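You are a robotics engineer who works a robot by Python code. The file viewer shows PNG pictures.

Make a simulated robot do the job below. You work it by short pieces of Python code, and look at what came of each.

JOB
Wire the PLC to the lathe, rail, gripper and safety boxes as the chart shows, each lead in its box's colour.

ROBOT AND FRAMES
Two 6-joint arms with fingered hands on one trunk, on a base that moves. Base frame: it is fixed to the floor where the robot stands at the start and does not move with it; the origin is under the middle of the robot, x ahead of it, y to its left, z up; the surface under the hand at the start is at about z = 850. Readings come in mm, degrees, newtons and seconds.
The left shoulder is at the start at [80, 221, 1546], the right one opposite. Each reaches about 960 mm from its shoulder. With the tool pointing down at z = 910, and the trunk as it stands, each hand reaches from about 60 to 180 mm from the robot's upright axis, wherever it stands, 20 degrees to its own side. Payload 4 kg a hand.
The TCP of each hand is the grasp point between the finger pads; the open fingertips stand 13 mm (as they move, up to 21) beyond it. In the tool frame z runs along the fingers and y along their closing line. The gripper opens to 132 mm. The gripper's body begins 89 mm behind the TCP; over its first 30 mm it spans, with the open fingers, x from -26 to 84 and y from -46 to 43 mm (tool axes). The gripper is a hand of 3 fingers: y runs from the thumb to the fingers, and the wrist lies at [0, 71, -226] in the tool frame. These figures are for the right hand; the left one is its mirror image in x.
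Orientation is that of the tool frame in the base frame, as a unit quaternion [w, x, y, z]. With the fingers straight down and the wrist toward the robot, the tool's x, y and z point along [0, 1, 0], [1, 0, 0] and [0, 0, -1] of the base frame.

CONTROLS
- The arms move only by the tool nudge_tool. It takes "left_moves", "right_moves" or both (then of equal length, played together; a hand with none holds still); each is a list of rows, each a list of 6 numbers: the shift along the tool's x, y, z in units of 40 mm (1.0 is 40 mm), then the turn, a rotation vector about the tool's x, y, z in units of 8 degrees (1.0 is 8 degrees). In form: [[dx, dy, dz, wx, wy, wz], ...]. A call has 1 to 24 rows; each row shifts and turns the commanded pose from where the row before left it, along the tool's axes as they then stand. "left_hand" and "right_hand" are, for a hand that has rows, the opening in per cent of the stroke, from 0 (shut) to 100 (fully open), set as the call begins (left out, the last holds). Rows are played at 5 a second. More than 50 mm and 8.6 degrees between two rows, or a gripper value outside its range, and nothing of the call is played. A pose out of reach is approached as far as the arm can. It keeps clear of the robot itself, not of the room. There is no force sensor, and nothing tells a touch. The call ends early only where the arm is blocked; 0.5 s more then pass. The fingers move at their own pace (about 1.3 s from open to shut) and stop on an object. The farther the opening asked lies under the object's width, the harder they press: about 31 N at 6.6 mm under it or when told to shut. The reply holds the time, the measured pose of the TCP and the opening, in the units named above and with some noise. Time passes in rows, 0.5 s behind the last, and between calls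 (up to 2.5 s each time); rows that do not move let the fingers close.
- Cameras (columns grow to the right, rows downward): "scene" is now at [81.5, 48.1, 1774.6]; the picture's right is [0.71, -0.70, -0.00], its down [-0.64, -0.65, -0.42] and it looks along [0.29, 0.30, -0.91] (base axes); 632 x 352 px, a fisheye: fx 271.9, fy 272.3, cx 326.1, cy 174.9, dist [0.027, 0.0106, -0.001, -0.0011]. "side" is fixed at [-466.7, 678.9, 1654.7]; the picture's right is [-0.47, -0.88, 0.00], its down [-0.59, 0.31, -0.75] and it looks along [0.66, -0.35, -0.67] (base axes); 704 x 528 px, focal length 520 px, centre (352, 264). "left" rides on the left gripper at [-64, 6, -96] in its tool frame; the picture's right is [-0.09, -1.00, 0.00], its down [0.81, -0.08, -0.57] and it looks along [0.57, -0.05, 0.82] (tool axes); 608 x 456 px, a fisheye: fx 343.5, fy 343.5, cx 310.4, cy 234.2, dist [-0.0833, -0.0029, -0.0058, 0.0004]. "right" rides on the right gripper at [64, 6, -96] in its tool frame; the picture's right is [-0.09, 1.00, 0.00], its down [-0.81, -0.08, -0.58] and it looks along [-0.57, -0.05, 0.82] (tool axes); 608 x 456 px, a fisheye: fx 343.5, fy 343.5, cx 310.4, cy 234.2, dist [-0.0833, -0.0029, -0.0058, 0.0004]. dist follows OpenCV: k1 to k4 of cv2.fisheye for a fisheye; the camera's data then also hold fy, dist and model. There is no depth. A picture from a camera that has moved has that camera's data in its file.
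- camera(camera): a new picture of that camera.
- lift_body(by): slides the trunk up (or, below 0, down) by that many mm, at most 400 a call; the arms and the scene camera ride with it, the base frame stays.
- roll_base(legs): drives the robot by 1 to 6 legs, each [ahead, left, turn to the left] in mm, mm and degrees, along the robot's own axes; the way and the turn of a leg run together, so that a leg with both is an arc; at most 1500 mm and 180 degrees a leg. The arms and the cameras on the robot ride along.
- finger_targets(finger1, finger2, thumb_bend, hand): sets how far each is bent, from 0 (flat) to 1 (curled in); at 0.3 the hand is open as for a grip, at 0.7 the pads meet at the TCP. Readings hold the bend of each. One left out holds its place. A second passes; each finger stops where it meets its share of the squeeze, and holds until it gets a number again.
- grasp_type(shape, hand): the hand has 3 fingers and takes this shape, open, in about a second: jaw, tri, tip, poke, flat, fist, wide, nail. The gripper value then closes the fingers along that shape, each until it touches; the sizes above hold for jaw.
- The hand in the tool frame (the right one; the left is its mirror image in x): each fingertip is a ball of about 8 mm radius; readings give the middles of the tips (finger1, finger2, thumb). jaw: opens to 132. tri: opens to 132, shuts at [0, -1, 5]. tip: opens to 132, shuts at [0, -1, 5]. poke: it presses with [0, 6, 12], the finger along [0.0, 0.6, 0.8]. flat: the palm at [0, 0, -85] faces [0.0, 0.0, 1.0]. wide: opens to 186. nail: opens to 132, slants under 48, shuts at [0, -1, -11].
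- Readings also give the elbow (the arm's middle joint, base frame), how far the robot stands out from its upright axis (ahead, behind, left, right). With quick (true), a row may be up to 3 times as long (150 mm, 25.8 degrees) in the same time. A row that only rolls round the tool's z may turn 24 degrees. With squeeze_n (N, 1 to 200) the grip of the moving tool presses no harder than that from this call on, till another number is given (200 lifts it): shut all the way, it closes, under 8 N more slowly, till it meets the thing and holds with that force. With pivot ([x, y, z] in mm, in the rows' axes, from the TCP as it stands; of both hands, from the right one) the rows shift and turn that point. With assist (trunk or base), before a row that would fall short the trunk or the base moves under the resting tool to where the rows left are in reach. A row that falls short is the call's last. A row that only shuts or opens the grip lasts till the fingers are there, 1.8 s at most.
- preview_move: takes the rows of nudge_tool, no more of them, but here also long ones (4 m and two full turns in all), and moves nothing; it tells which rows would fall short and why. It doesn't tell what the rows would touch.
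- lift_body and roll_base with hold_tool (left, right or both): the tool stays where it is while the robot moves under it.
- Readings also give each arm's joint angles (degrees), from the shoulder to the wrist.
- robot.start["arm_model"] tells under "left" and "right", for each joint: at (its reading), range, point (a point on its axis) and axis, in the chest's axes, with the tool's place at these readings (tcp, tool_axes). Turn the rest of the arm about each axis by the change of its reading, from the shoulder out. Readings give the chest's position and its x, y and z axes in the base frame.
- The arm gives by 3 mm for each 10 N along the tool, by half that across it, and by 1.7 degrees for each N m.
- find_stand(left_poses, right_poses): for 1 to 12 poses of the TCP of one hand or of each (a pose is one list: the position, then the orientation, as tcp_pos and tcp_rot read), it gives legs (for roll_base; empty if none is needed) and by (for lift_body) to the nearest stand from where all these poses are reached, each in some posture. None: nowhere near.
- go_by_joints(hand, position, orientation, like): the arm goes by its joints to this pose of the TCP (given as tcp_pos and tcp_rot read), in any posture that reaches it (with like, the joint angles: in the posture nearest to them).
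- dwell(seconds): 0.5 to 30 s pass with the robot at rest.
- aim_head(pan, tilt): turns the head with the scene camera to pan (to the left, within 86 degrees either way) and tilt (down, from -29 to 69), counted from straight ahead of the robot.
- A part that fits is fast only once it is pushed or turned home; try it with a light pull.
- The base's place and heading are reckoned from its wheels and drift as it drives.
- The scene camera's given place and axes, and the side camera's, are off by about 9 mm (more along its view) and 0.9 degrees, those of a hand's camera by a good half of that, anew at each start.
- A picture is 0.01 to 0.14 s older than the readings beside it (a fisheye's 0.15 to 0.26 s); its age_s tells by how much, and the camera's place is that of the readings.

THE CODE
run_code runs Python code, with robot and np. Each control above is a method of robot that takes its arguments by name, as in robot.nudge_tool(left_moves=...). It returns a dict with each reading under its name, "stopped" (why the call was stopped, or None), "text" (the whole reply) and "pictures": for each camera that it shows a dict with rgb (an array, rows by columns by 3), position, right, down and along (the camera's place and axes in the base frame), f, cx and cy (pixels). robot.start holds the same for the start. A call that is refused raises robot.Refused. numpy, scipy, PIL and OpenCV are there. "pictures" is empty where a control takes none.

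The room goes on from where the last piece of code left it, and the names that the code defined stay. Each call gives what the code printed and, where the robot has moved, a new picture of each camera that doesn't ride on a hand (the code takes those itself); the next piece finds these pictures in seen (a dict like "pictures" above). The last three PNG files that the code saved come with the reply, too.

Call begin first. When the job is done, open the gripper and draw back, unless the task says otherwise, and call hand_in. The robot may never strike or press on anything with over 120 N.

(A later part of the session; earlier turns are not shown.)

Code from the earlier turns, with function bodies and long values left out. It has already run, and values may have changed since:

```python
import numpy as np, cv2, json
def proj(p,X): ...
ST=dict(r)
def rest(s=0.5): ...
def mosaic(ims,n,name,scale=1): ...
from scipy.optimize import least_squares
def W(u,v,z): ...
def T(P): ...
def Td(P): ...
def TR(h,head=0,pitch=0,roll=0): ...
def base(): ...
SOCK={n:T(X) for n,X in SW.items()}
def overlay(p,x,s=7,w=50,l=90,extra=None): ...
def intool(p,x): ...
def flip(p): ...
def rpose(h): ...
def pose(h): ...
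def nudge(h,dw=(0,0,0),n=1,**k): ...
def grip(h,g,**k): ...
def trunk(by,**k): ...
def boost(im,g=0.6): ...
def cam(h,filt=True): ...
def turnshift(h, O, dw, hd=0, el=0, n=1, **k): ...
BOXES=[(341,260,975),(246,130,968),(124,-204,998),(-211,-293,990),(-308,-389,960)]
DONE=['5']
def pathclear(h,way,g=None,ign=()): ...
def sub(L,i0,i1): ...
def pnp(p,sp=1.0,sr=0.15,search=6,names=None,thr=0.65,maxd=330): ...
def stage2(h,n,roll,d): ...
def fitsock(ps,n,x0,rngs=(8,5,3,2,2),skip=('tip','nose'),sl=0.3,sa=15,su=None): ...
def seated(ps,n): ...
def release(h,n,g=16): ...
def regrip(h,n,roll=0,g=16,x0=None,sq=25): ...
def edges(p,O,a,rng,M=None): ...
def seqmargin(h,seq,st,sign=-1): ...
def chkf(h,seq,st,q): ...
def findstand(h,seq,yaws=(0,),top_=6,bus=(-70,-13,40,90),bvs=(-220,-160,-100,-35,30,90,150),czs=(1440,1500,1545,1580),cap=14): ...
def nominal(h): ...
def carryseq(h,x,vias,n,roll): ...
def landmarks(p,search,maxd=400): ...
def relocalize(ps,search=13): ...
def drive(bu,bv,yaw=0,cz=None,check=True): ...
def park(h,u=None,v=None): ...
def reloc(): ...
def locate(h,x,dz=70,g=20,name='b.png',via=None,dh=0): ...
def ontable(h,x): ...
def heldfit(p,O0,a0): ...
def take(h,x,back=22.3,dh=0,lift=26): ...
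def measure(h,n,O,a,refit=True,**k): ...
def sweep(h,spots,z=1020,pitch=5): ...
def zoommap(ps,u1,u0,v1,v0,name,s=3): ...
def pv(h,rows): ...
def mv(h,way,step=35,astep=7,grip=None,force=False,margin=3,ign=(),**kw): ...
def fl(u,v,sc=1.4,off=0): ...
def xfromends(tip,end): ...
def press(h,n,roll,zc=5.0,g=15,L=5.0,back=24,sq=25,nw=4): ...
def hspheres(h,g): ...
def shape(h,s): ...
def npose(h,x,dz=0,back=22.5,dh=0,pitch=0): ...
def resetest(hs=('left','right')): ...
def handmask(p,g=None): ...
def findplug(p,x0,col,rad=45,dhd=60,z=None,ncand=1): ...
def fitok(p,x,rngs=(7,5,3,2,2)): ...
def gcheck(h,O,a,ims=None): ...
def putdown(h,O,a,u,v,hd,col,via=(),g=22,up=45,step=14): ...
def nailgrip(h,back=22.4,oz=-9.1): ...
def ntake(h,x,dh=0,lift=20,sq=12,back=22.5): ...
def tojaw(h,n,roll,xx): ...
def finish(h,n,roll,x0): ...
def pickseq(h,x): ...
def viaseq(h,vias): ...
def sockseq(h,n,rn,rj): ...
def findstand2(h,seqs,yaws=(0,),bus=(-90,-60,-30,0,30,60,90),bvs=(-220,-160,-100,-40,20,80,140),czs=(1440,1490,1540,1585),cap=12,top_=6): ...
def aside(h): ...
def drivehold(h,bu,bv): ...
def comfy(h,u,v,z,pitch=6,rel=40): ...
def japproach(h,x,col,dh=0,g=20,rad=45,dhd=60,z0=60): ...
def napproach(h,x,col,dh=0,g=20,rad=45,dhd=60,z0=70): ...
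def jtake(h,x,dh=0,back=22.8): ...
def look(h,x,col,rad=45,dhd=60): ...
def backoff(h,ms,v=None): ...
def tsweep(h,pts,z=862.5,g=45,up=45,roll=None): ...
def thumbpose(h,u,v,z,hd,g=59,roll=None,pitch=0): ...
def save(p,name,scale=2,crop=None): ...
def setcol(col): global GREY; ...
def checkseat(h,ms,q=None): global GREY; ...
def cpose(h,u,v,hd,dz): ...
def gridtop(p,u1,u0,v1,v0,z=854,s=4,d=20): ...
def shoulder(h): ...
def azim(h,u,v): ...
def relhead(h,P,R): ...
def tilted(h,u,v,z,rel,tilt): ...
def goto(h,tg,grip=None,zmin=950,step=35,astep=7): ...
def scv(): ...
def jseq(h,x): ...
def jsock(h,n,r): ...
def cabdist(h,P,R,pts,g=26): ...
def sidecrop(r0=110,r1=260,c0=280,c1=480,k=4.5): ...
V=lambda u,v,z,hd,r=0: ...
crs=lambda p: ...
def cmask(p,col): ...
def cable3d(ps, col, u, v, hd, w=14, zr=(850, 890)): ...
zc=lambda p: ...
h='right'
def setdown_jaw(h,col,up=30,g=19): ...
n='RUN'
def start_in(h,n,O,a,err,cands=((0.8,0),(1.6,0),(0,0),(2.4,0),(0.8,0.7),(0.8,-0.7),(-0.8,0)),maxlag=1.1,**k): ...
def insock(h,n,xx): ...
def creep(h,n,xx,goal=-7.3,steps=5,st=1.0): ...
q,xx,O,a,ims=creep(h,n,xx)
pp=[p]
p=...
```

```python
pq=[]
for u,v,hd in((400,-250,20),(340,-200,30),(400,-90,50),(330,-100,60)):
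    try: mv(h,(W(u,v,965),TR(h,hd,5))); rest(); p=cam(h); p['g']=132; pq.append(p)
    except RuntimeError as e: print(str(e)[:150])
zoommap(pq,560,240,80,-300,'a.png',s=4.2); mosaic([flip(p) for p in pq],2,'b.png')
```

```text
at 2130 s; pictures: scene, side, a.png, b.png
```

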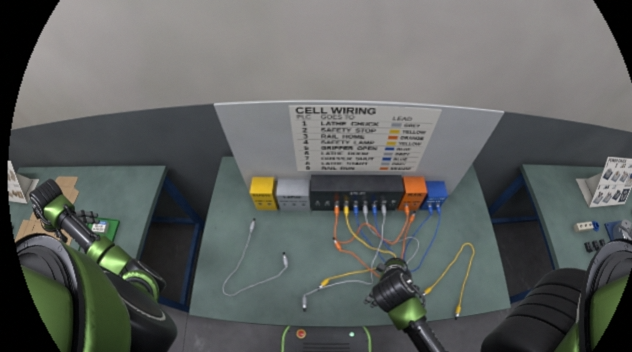

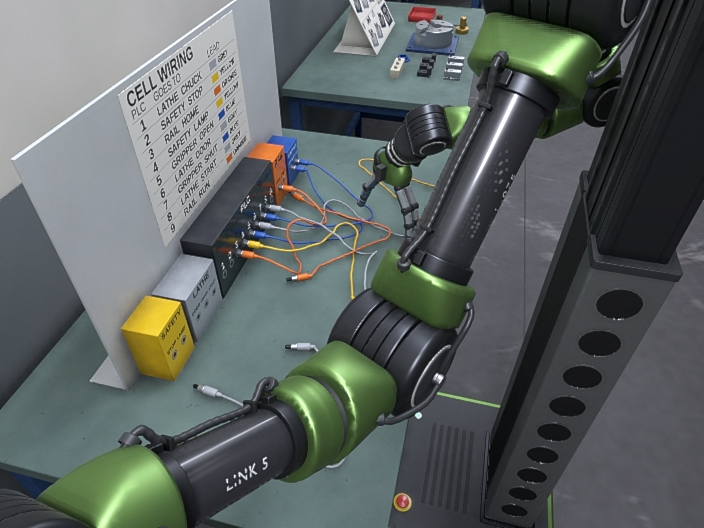

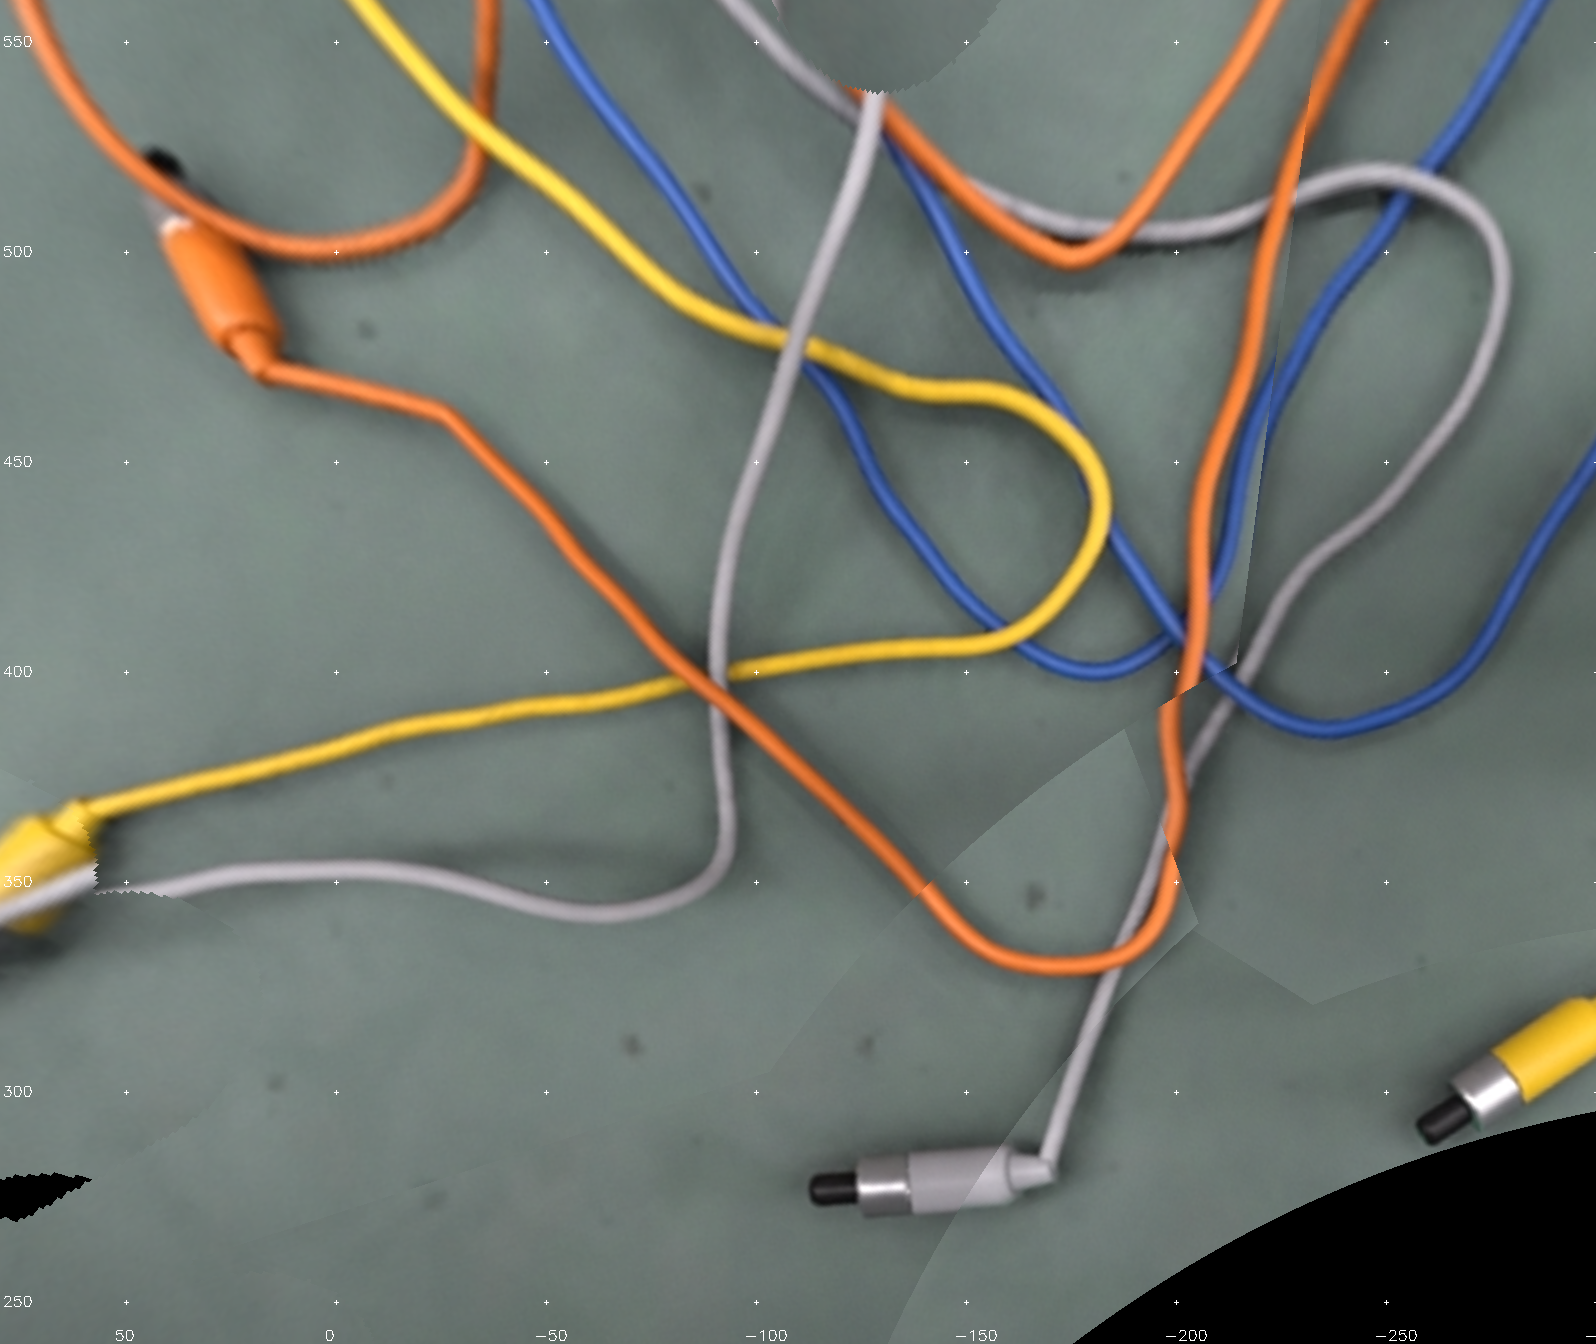

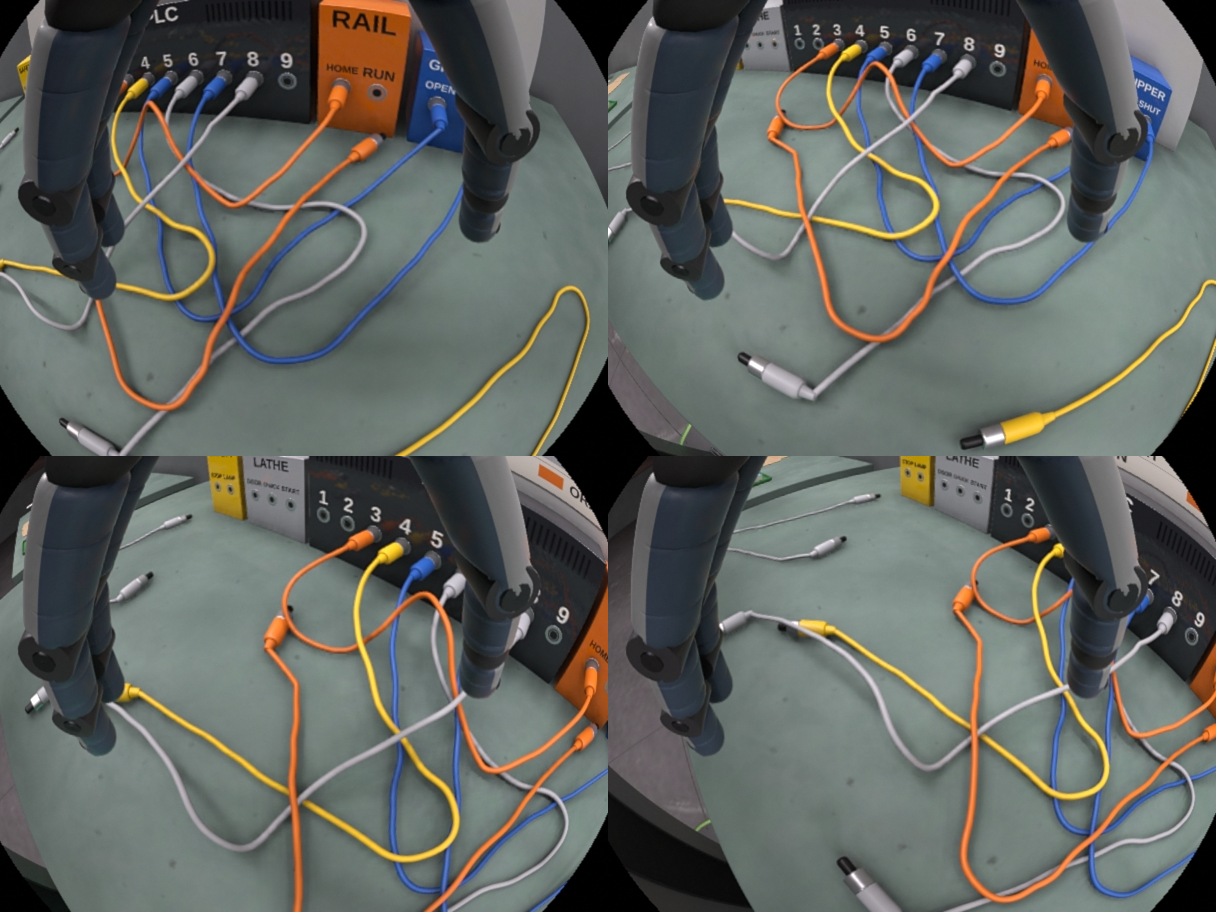

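```python
for u,v,hd in((420,-63,45),(380,-105,45),(368,-119,45),(355,-133,45),(342,-146,48),(332,-160,70),(330,-178,95),(340,-194,150),(360,-199,180),(380,-198,180),(430,-204,180),(450,-208,165)): print(cable3d(pq,'o',u,v,hd,w=14))
```

```text
[421.8 -64.8 850.3   0.3   0. ]
[ 381.3 -106.3  857.4    2.2    0.6]
[ 368.9 -119.9  857.7    2.8    0.7]
[ 355.5 -133.5  857.1    2.7    0.7]
[nan nan nan nan  0.]
[nan nan nan nan  0.]
[nan nan nan nan  0.]
[nan nan nan nan  0.]
[nan nan nan nan  0.]
[nan nan nan nan  0.]
[ 430.  -204.2  860.1    1.9    0.6]
[ 449.9 -208.3  859.9    2.     0.5]
at 2130 s; pictures: none, as the robot has not moved
```

```python
def vis(p,u,v,z=858):
    uv=proj(p,W(u,v,z)[None])[0]; 
    if not(15<uv[0]<593 and 15<uv[1]<441): return False
    S=hspheres(p['h'],p.get('g',132)); S=S[S[:,2]>-92]; C=p['P']+S[:,:3]@p['R'].T
    return all(np.linalg.norm(u_-uv)>343*(r_+6)/np.linalg.norm(c_-p['position']) for c_,u_,r_ in zip(C,proj(p,C),S[:,3]))
def c3(ps,col,u,v,hd,**k):
    ps=[p for p in ps if vis(p,u,v)]; return (len(ps),cable3d(ps,col,u,v,hd,**k)) if len(ps)>1 else None
for u,v,hd in((420,-63,45),(405,-78,45),(380,-105,45),(355,-133,45),(342,-146,48),(332,-160,70),(330,-178,95),(340,-194,150),(360,-199,180),(380,-198,180)): print(c3(pq,'o',u,v,hd,w=14))
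```

```text
(3, array([421.3, -64.3, 856. ,   3.7,   0.6]))
(3, array([405.7, -78.7, 856.6,   4.2,   0.7]))
(3, array([ 381.3, -106.3,  860. ,    5.7,    0.8]))
(4, array([ 355.5, -133.5,  857.1,    2.7,    0.7]))
(3, array([ 341.7, -145.7,  856.6,    2.7,    0.8]))
(3, array([ 332. , -160. ,  855. ,    3.1,    0.8]))
(3, array([ 330.5, -178. ,  855.7,    3.6,    0.8]))
(2, array([ 337.7, -197.9,  869.4,   11.5,    0.9]))
(3, array([ 360. , -200.8,  857.7,    3. ,    0.8]))
(3, array([ 380. , -201.3,  859.3,    2.8,    0.8]))
at 2130 s; pictures: none, as the robot has not moved
```

```python
py=[]
for u,v,hd in((440,-400,-10),(420,-490,-20),(480,-540,-10),(520,-450,-20)):
    try: mv(h,(W(u,v,950),TR(h,hd,3))); rest(); p=cam(h); p['g']=132; py.append(p)
    except RuntimeError as e: print(str(e)[:150])
for u,v,hd in((420,-420,-50),(445,-447,-48),(468,-464,-45),(480,-485,-85),(472,-502,-150),(450,-508,-175),(425,-500,160),(400,-488,155)): print(c3(py,'y',u,v,hd,w=14))
zoommap(py,560,300,-300,-600,'a.png',s=4)
```

```text
(2, array([ 421.1, -419.1,  851.8,    1.3,    0.8]))
(4, array([ 449.4, -443. ,  851.3,    0.9,    0.6]))
(4, array([ 471. , -461. ,  851.4,    1. ,    0.5]))
(4, array([ 481.1, -484.9,  851.6,    1.1,    0.5]))
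(4, array([ 471.5, -501.1,  851.4,    1. ,    0.5]))
(4, array([ 449.9, -506.4,  851.5,    1.1,    0.5]))
(4, array([ 426.8, -495.2,  851.5,    1. ,    0.5]))
(2, array([ 403.1, -481.3,  852.1,    1.4,    0.7]))
at 2138 s; pictures: scene, side, a.png
```

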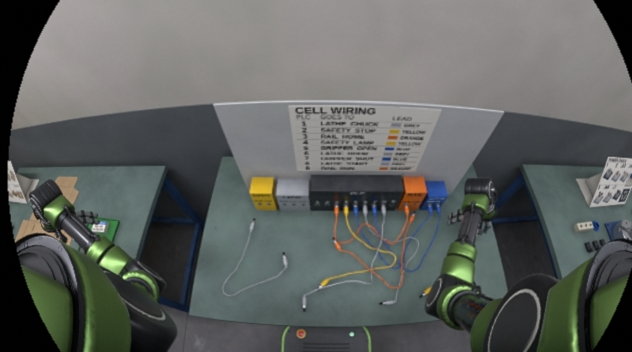

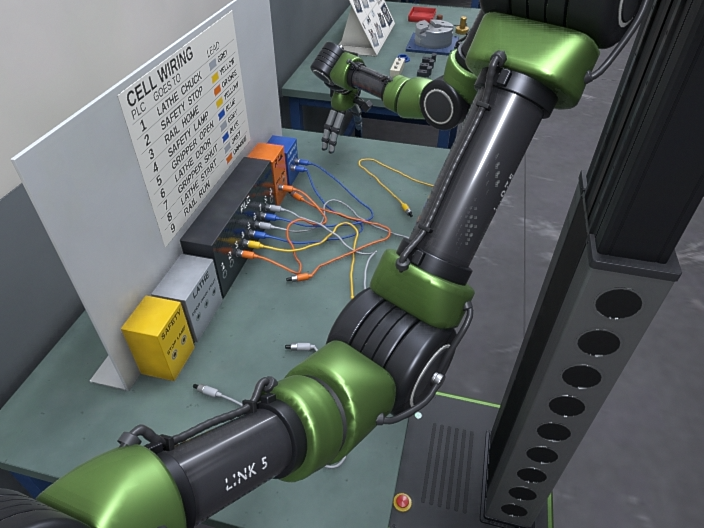

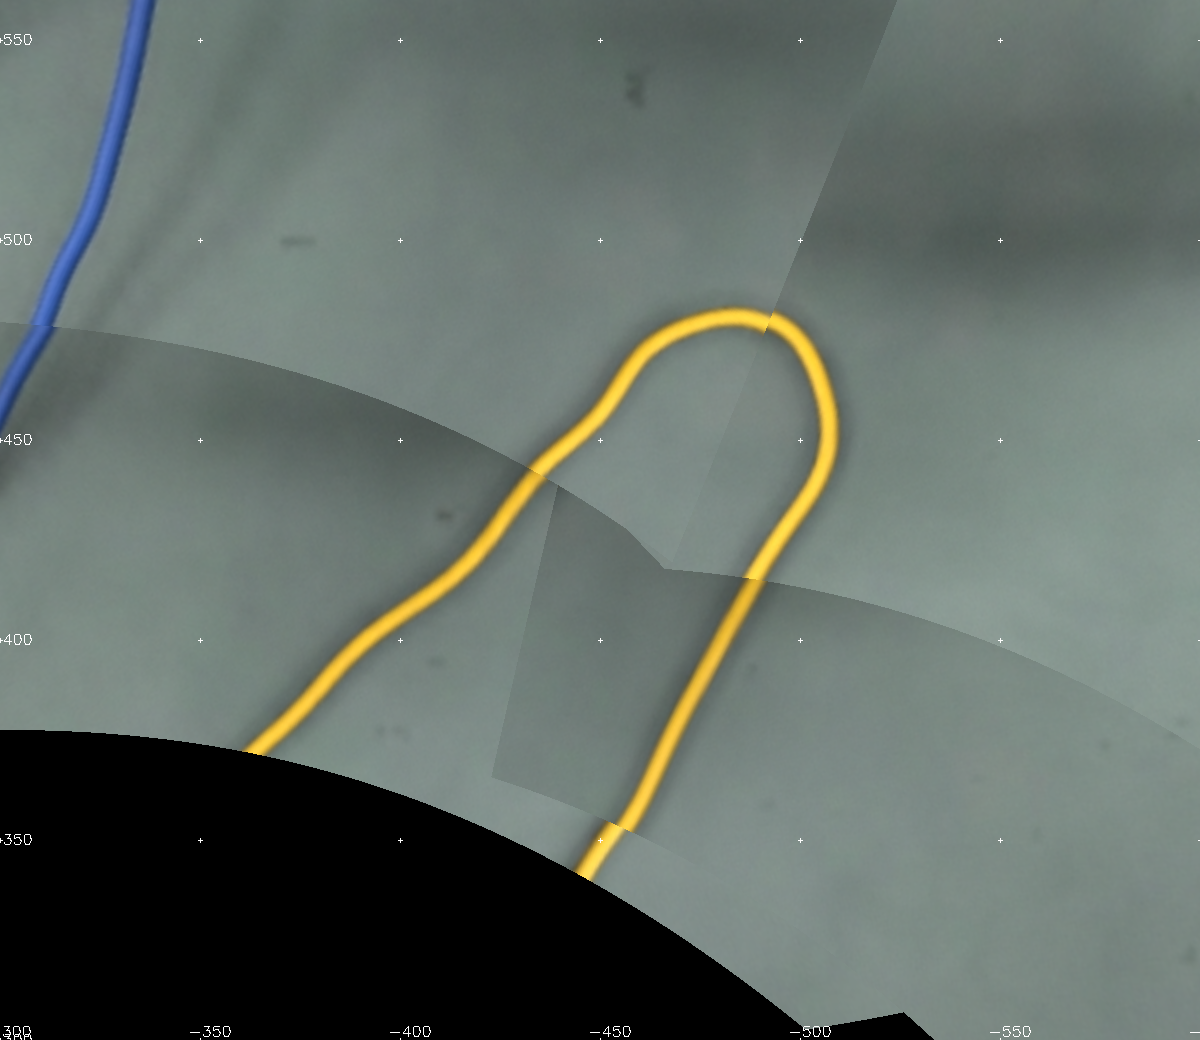

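```python
mv(h,comfy(h,450,-300,1010),grip=100); trunk(ST['trunk travel left (down, up)'][1]-1); print(base())
hdp=48
def tl(u,v,z,hd,tilt): return tilted(h,u,v,z,hd-azim(h,u,v),tilt)
for tilt in(0,20,35,50):
    lift=[tl(350,-138,848,hdp,0),tl(338,-155,875,hdp,0),tl(380,-130,1000,hdp,tilt*.3),tl(430,-100,1100,hdp,tilt*.7),tl(470,-150,1200,hdp,tilt),tl(530,-260,1300,hdp-5,tilt),tl(560,-420,1310,35,tilt),tl(560,-550,1260,25,tilt),tl(540,-450,1130,30,tilt*.6),tl(420,-250,900,35,0)]
    print(tilt,seqmargin(h,lift,ST)[0],[round(float(seqmargin(h,[s_],ST)[0]),1) for s_ in lift])
shape(h,'nail'); goto(h,cpose(h,350,-138,hdp,45),grip=14); rest(); p1=cam(h); save(flip(p1),'a.png',1.5)
```

```text
[  42.69   62.01   -0.   1585.9 ]
0 0.5869412292628908 [42.4, 38.3, 26.8, 18.9, 10.0, 0.6, 8.4, 12.3, 18.3, 49.7]
20 3.1094494012710356 [42.4, 38.3, 25.7, 14.6, 4.1, 5.5, 14.4, 17.5, 22.7, 49.7]
35 0.4396770152453655 [42.4, 38.3, 25.3, 13.9, 3.4, 1.1, 14.0, 24.3, 27.5, 49.7]
50 1.4688101639031856 [42.4, 38.3, 25.3, 15.5, 7.4, 1.5, 13.0, 30.4, 32.7, 49.7]
at 2145 s; pictures: scene, side, a.png
```

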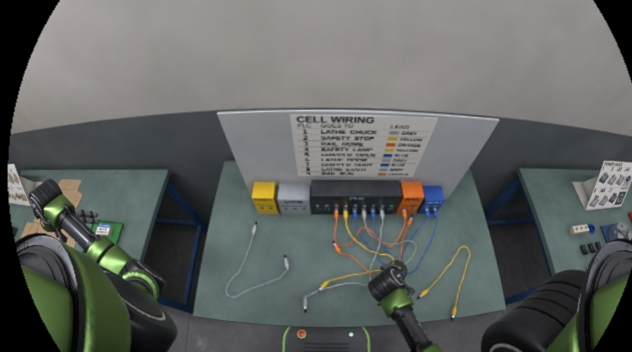

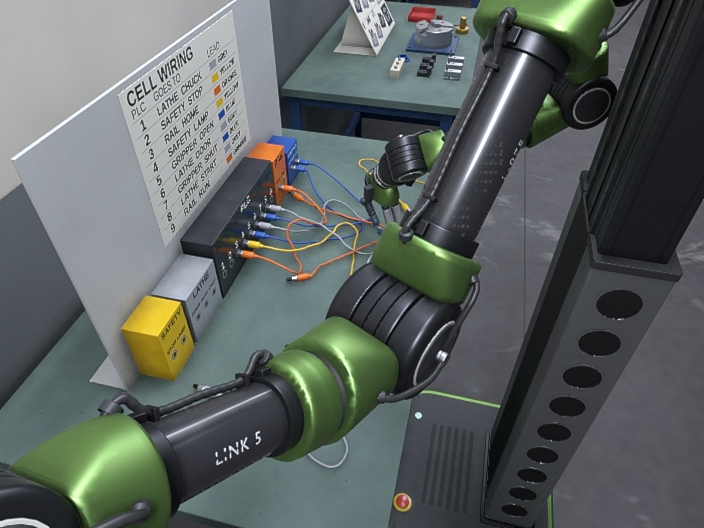

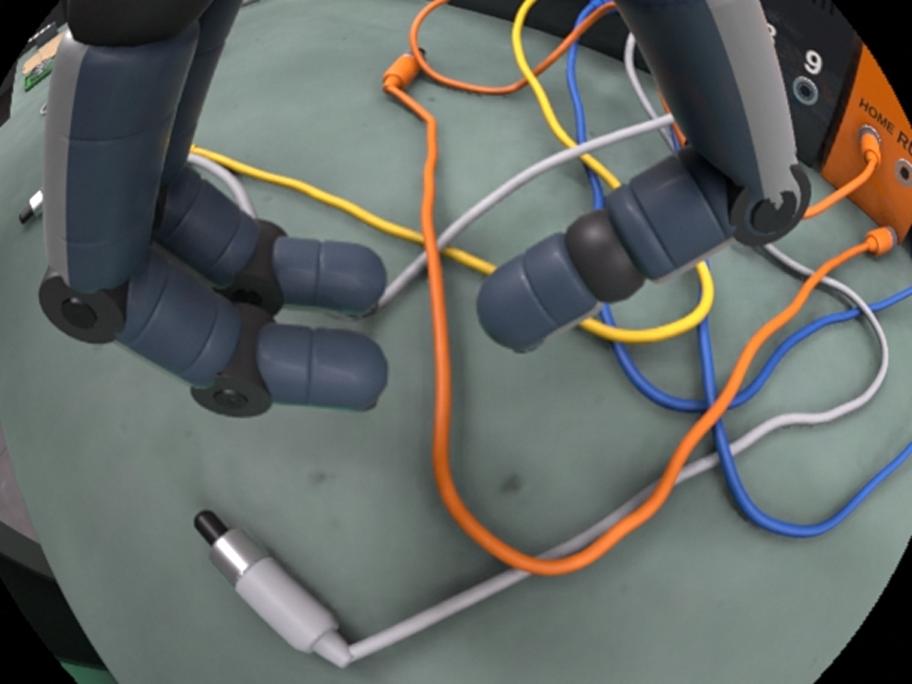

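```python
for tilt in(10,20,30):
    lift=[tl(338,-155,875,hdp,0),tl(390,-125,1000,hdp,tilt*.3),tl(460,-85,1090,hdp,tilt*.6),tl(525,-130,1190,hdp,tilt),tl(575,-260,1300,hdp-5,tilt),tl(565,-420,1310,35,tilt)]
    print(tilt,seqmargin(h,lift,ST)[0],[round(float(seqmargin(h,[s_],ST)[0]),1) for s_ in lift],pathclear(h,lift,10,()))
mv(h,cpose(h,350.5,-138.5,hdp,14),step=12); mv(h,cpose(h,350.5,-138.5,hdp,-1),step=4,contact=True,margin=0); rest(); p1=cam(h); print(T(rpose(h)[0]))
grip(h,0,squeeze_n=4); rest(); p2=cam(h); nudge(h,(-3,-4,12),n=3,contact=True); nudge(h,(-9,-13,15),n=3,contact=True); rest(); p3=cam(h); print(ST[h+'_fingertips'])
mosaic([flip(p) for p in(p1,p2,p3)],3,'a.png')
```

```text
10 11.705551947781288 [38.4, 27.3, 22.5, 17.1, 12.1, 11.7] {'box': 180.2, 'board': 85.0, 'table': 27.5, 'plug': 188.3}
20 11.756961174655885 [38.4, 26.8, 20.6, 13.4, 13.3, 14.8] {'box': 183.4, 'board': 94.6, 'table': 27.5, 'plug': 189.7}
30 8.595734299861363 [38.4, 26.4, 19.4, 11.6, 9.4, 16.3] {'box': 186.3, 'board': 105.0, 'table': 27.5, 'plug': 190.9}
[ 350.61 -139.51  849.  ]
[[12.3, 6.0, -10.0], [-11.1, 6.9, -9.9], [-0.2, -7.6, -12.3]]
at 2153 s; pictures: scene, side, a.png
```

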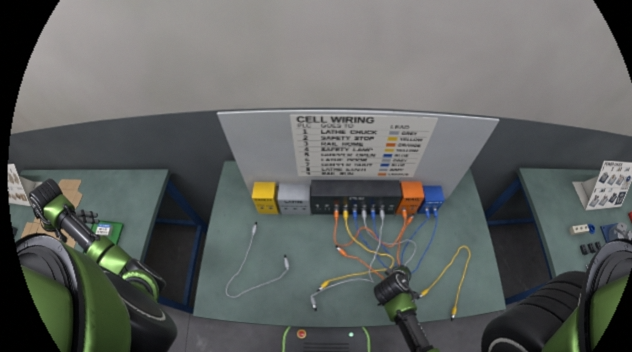

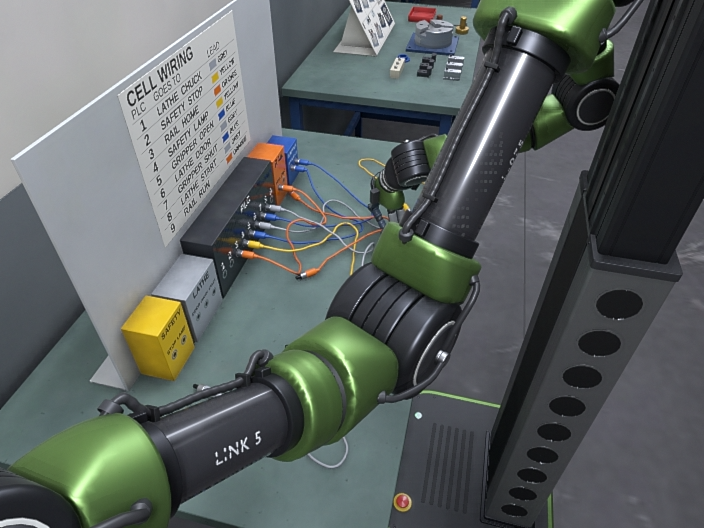

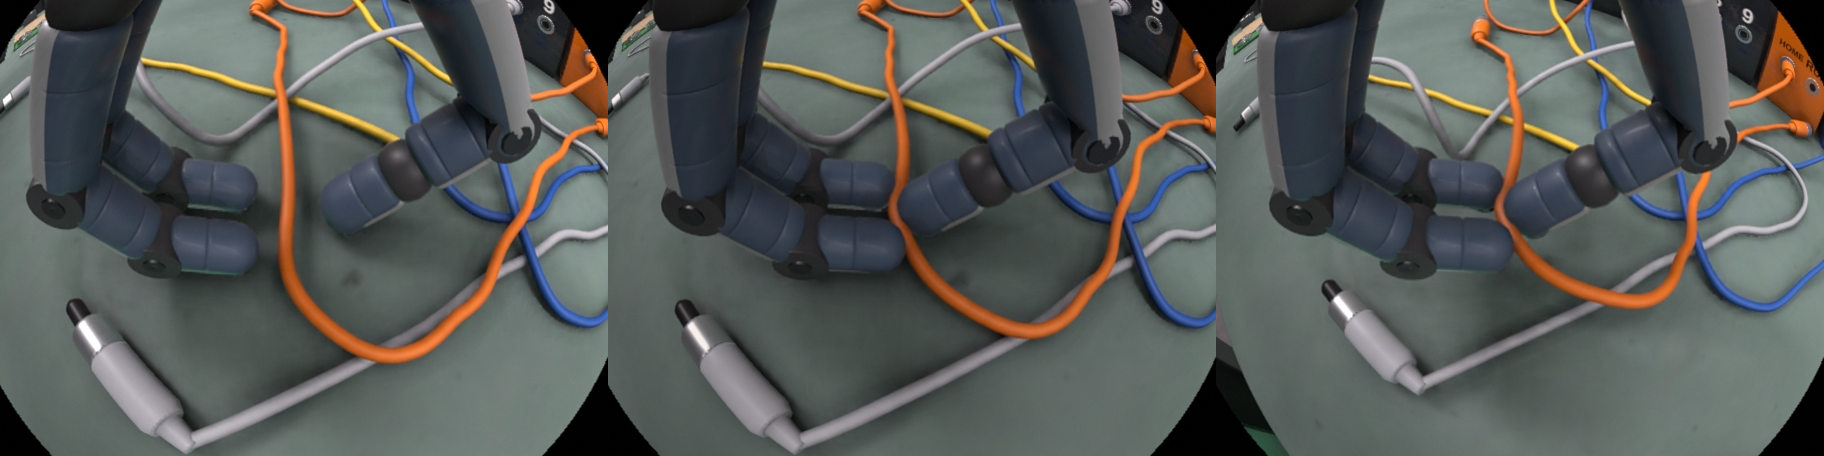

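```python
tilt=20
mv(h,[tl(350,-150,930,hdp,0),tl(390,-125,1000,hdp,tilt*.3),tl(460,-85,1090,hdp,tilt*.6)],step=12,astep=4); rest(1); s1=sidecrop(90,320,200,460,3.3); p1=cam(h)
mosaic([s1,cv2.resize(flip(p1),None,fx=1.5,fy=1.5)],2,'a.png')
```

```text
at 2160 s; pictures: scene, side, a.png
```

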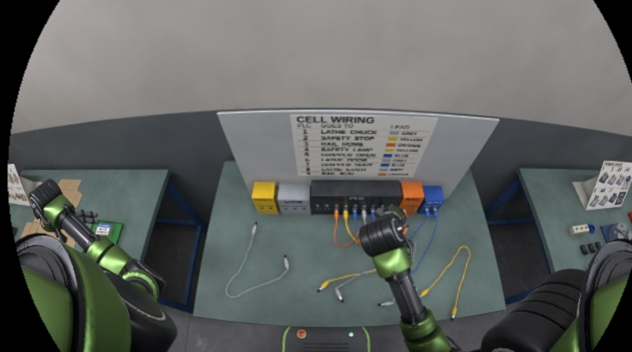

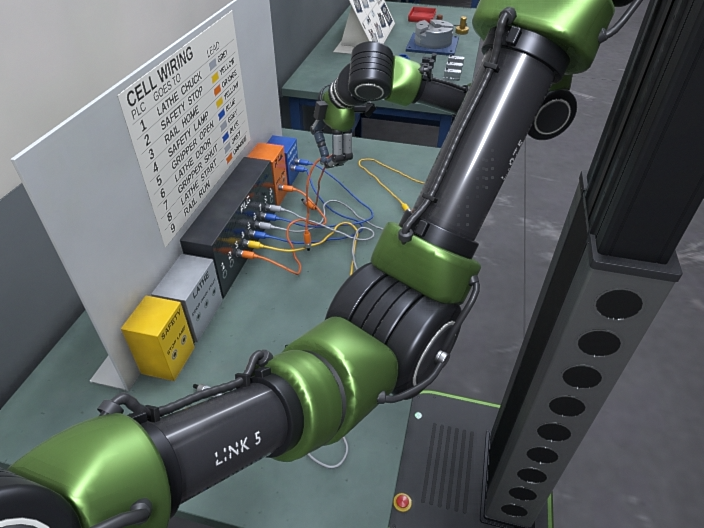

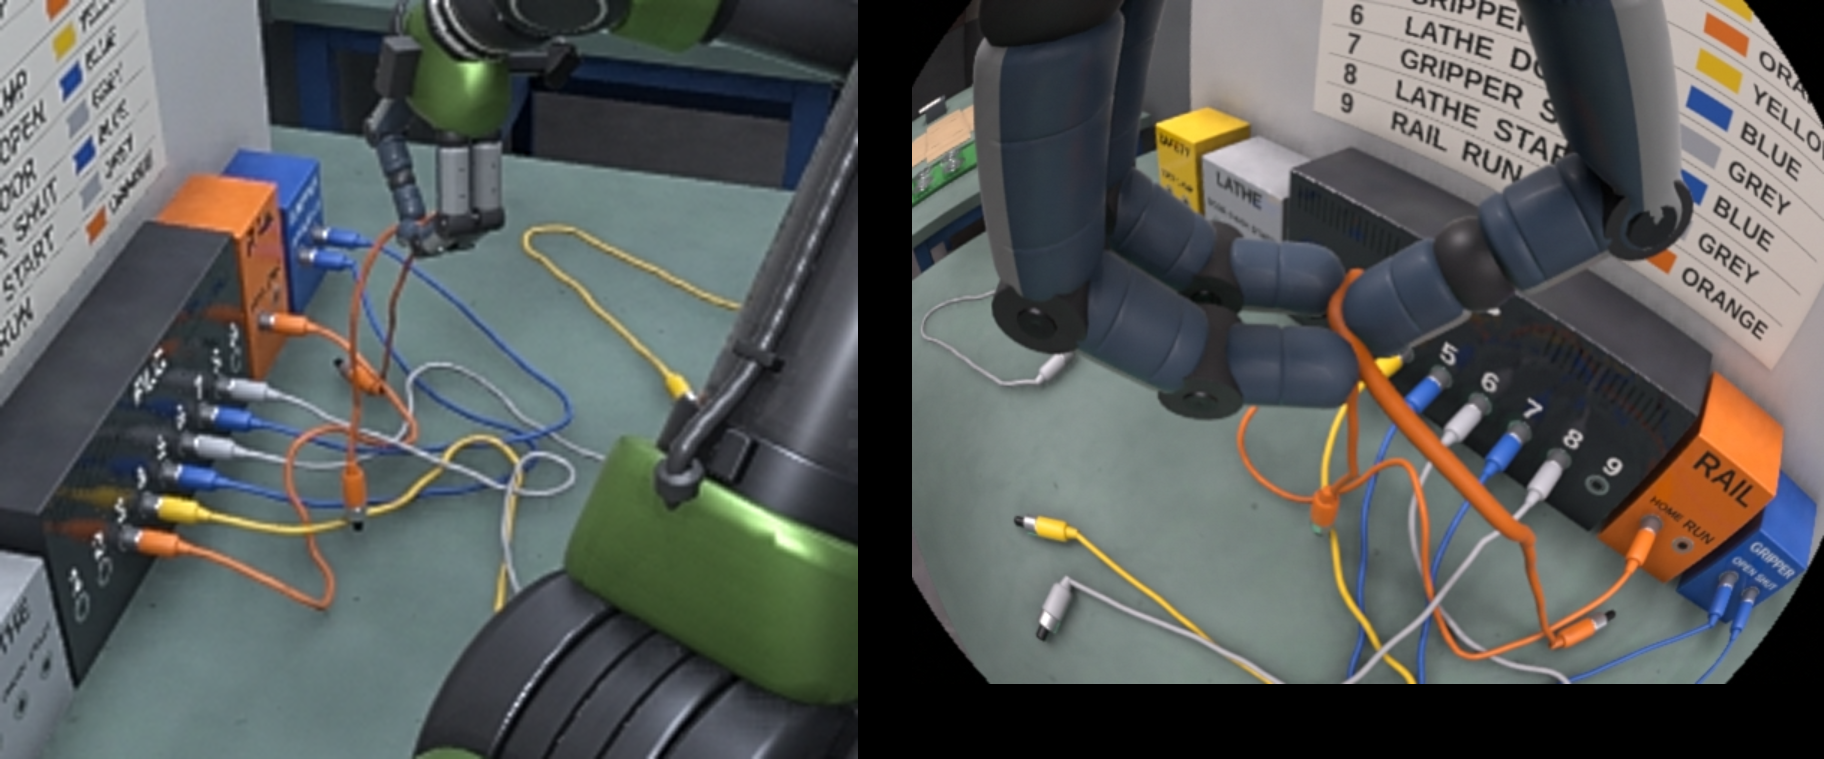

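```python
mv(h,[tl(525,-165,1180,hdp,tilt),tl(560,-250,1265,hdp-5,tilt),tl(565,-275,1310,hdp-5,tilt)],step=10,astep=4); rest(1.5); s1=sidecrop(40,300,200,460,3); p1=cam(h)
mosaic([s1,cv2.resize(flip(p1),None,fx=1.5,fy=1.5)],2,'a.png')
```

```text
at 2171 s; pictures: scene, side, a.png
```

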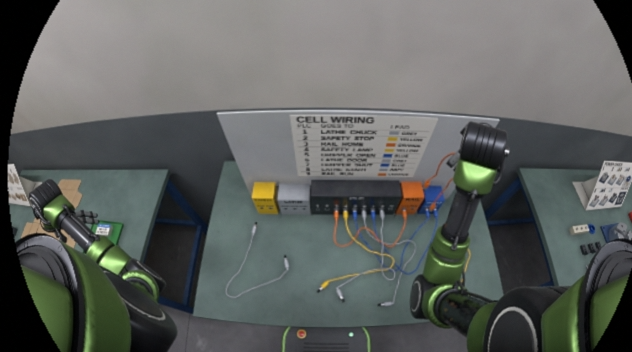

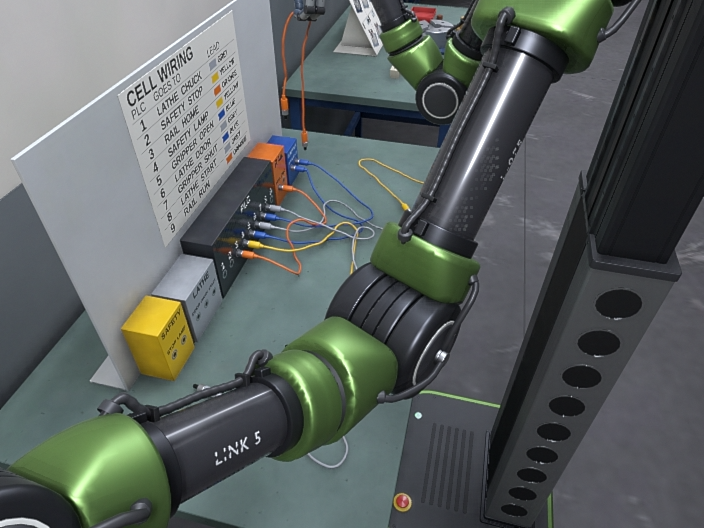

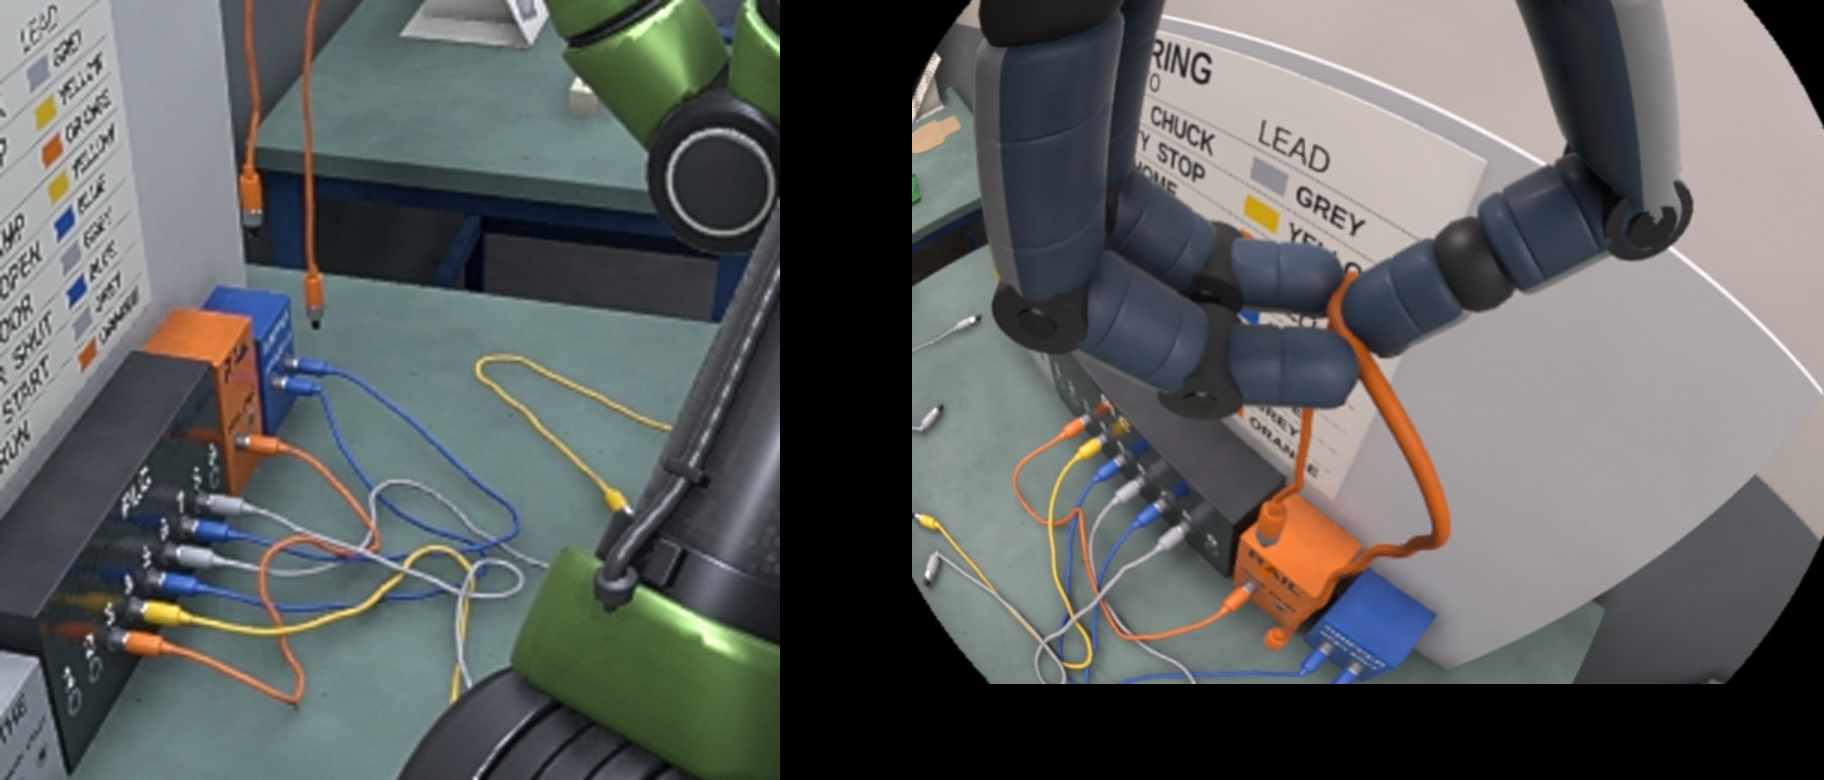

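```python
sd=cam('side')
def tri2(obs,X0):
    s=least_squares(lambda X:np.concatenate([proj(p,X[None])[0]-np.array(uv) for p,uv in obs]),W(*X0)); return T(s.x),np.abs(s.fun).max()
uf=lambda x,y:(607-(x-912)/1.5,455-y/1.5)
print(T(pose(h)[0]))
print(tri2([(sd,(284.5,116)),(p1,uf(1268,543))],(590,-260,1060)),tri2([(sd,(305,149)),(p1,uf(1274,645))],(565,-300,950)))
```

```text
[ 565.41 -275.12 1309.25]
(array([ 602.87, -254.84, 1103.95]), np.float64(6.848651667519107)) (array([ 577.25, -295.82, 1003.85]), np.float64(4.633671110252237))
at 2174 s; pictures: none, as the robot has not moved
```

```python
mv(h,[tl(565,-420,1290,38,20),tl(588,-549,1230,35,20)],step=12,astep=4); rest(3)
mv(h,[tl(590,-552,1160,35,18),tl(584,-525,1115,35,14),tl(577,-492,1065,35,10)],step=8,astep=4); rest(1.5); s1=sidecrop(40,260,230,450,3.5); p1=cam(h)
mosaic([s1,cv2.resize(flip(p1),None,fx=1.5,fy=1.5)],2,'a.png')
```

```text
at 2194 s; pictures: scene, side, a.png
```

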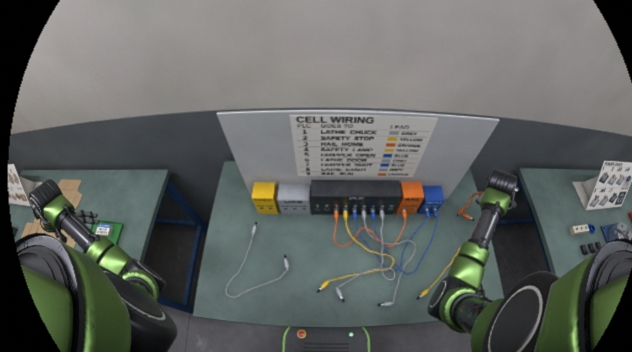

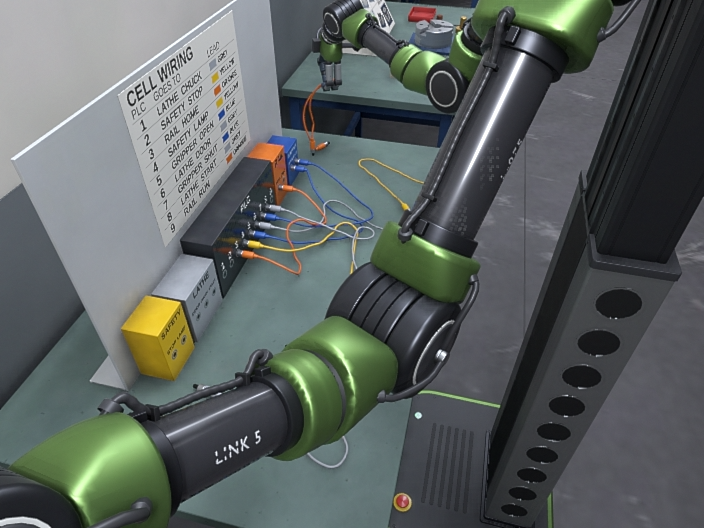

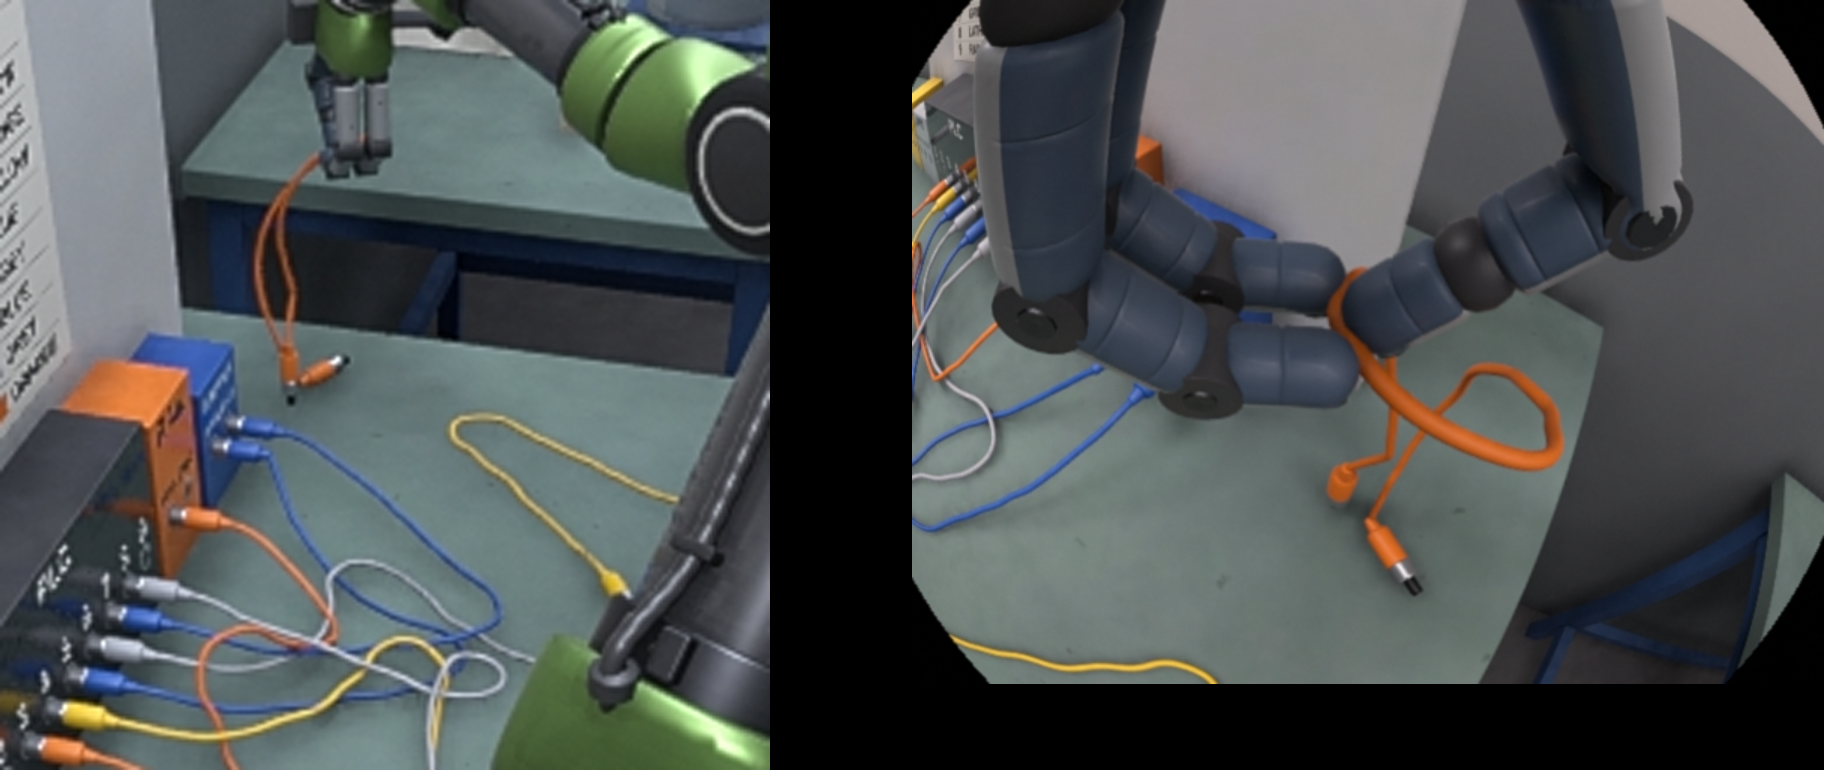

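```python
sd=cam('side')
print(tri2([(sd,(230+291/3.5,40+403/3.5)),(p1,uf(1337,500))],(600,-490,870)),tri2([(sd,(230+346/3.5,40+358/3.5)),(p1,uf(1416,592))],(590,-560,857)),tri2([(sd,(230+298/3.5,40+381/3.5)),(p1,uf(1370,523))],(590,-560,857)))
mv(h,[tl(565,-452,1060,35,10),tl(545,-435,1025,35,8),tl(515,-410,985,35,5)],step=8,astep=4); rest(1.5); s1=sidecrop(60,260,230,450,3.5); p1=cam(h)
mosaic([s1,cv2.resize(flip(p1),None,fx=1.5,fy=1.5)],2,'a.png')
```

```text
(array([ 620.72, -492.16,  866.61]), np.float64(5.124321559176451)) (array([ 588.81, -558.16,  879.68]), np.float64(5.715411407600982)) (array([ 616.14, -515.99,  873.08]), np.float64(6.834614655205883))
at 2204 s; pictures: scene, side, a.png
```

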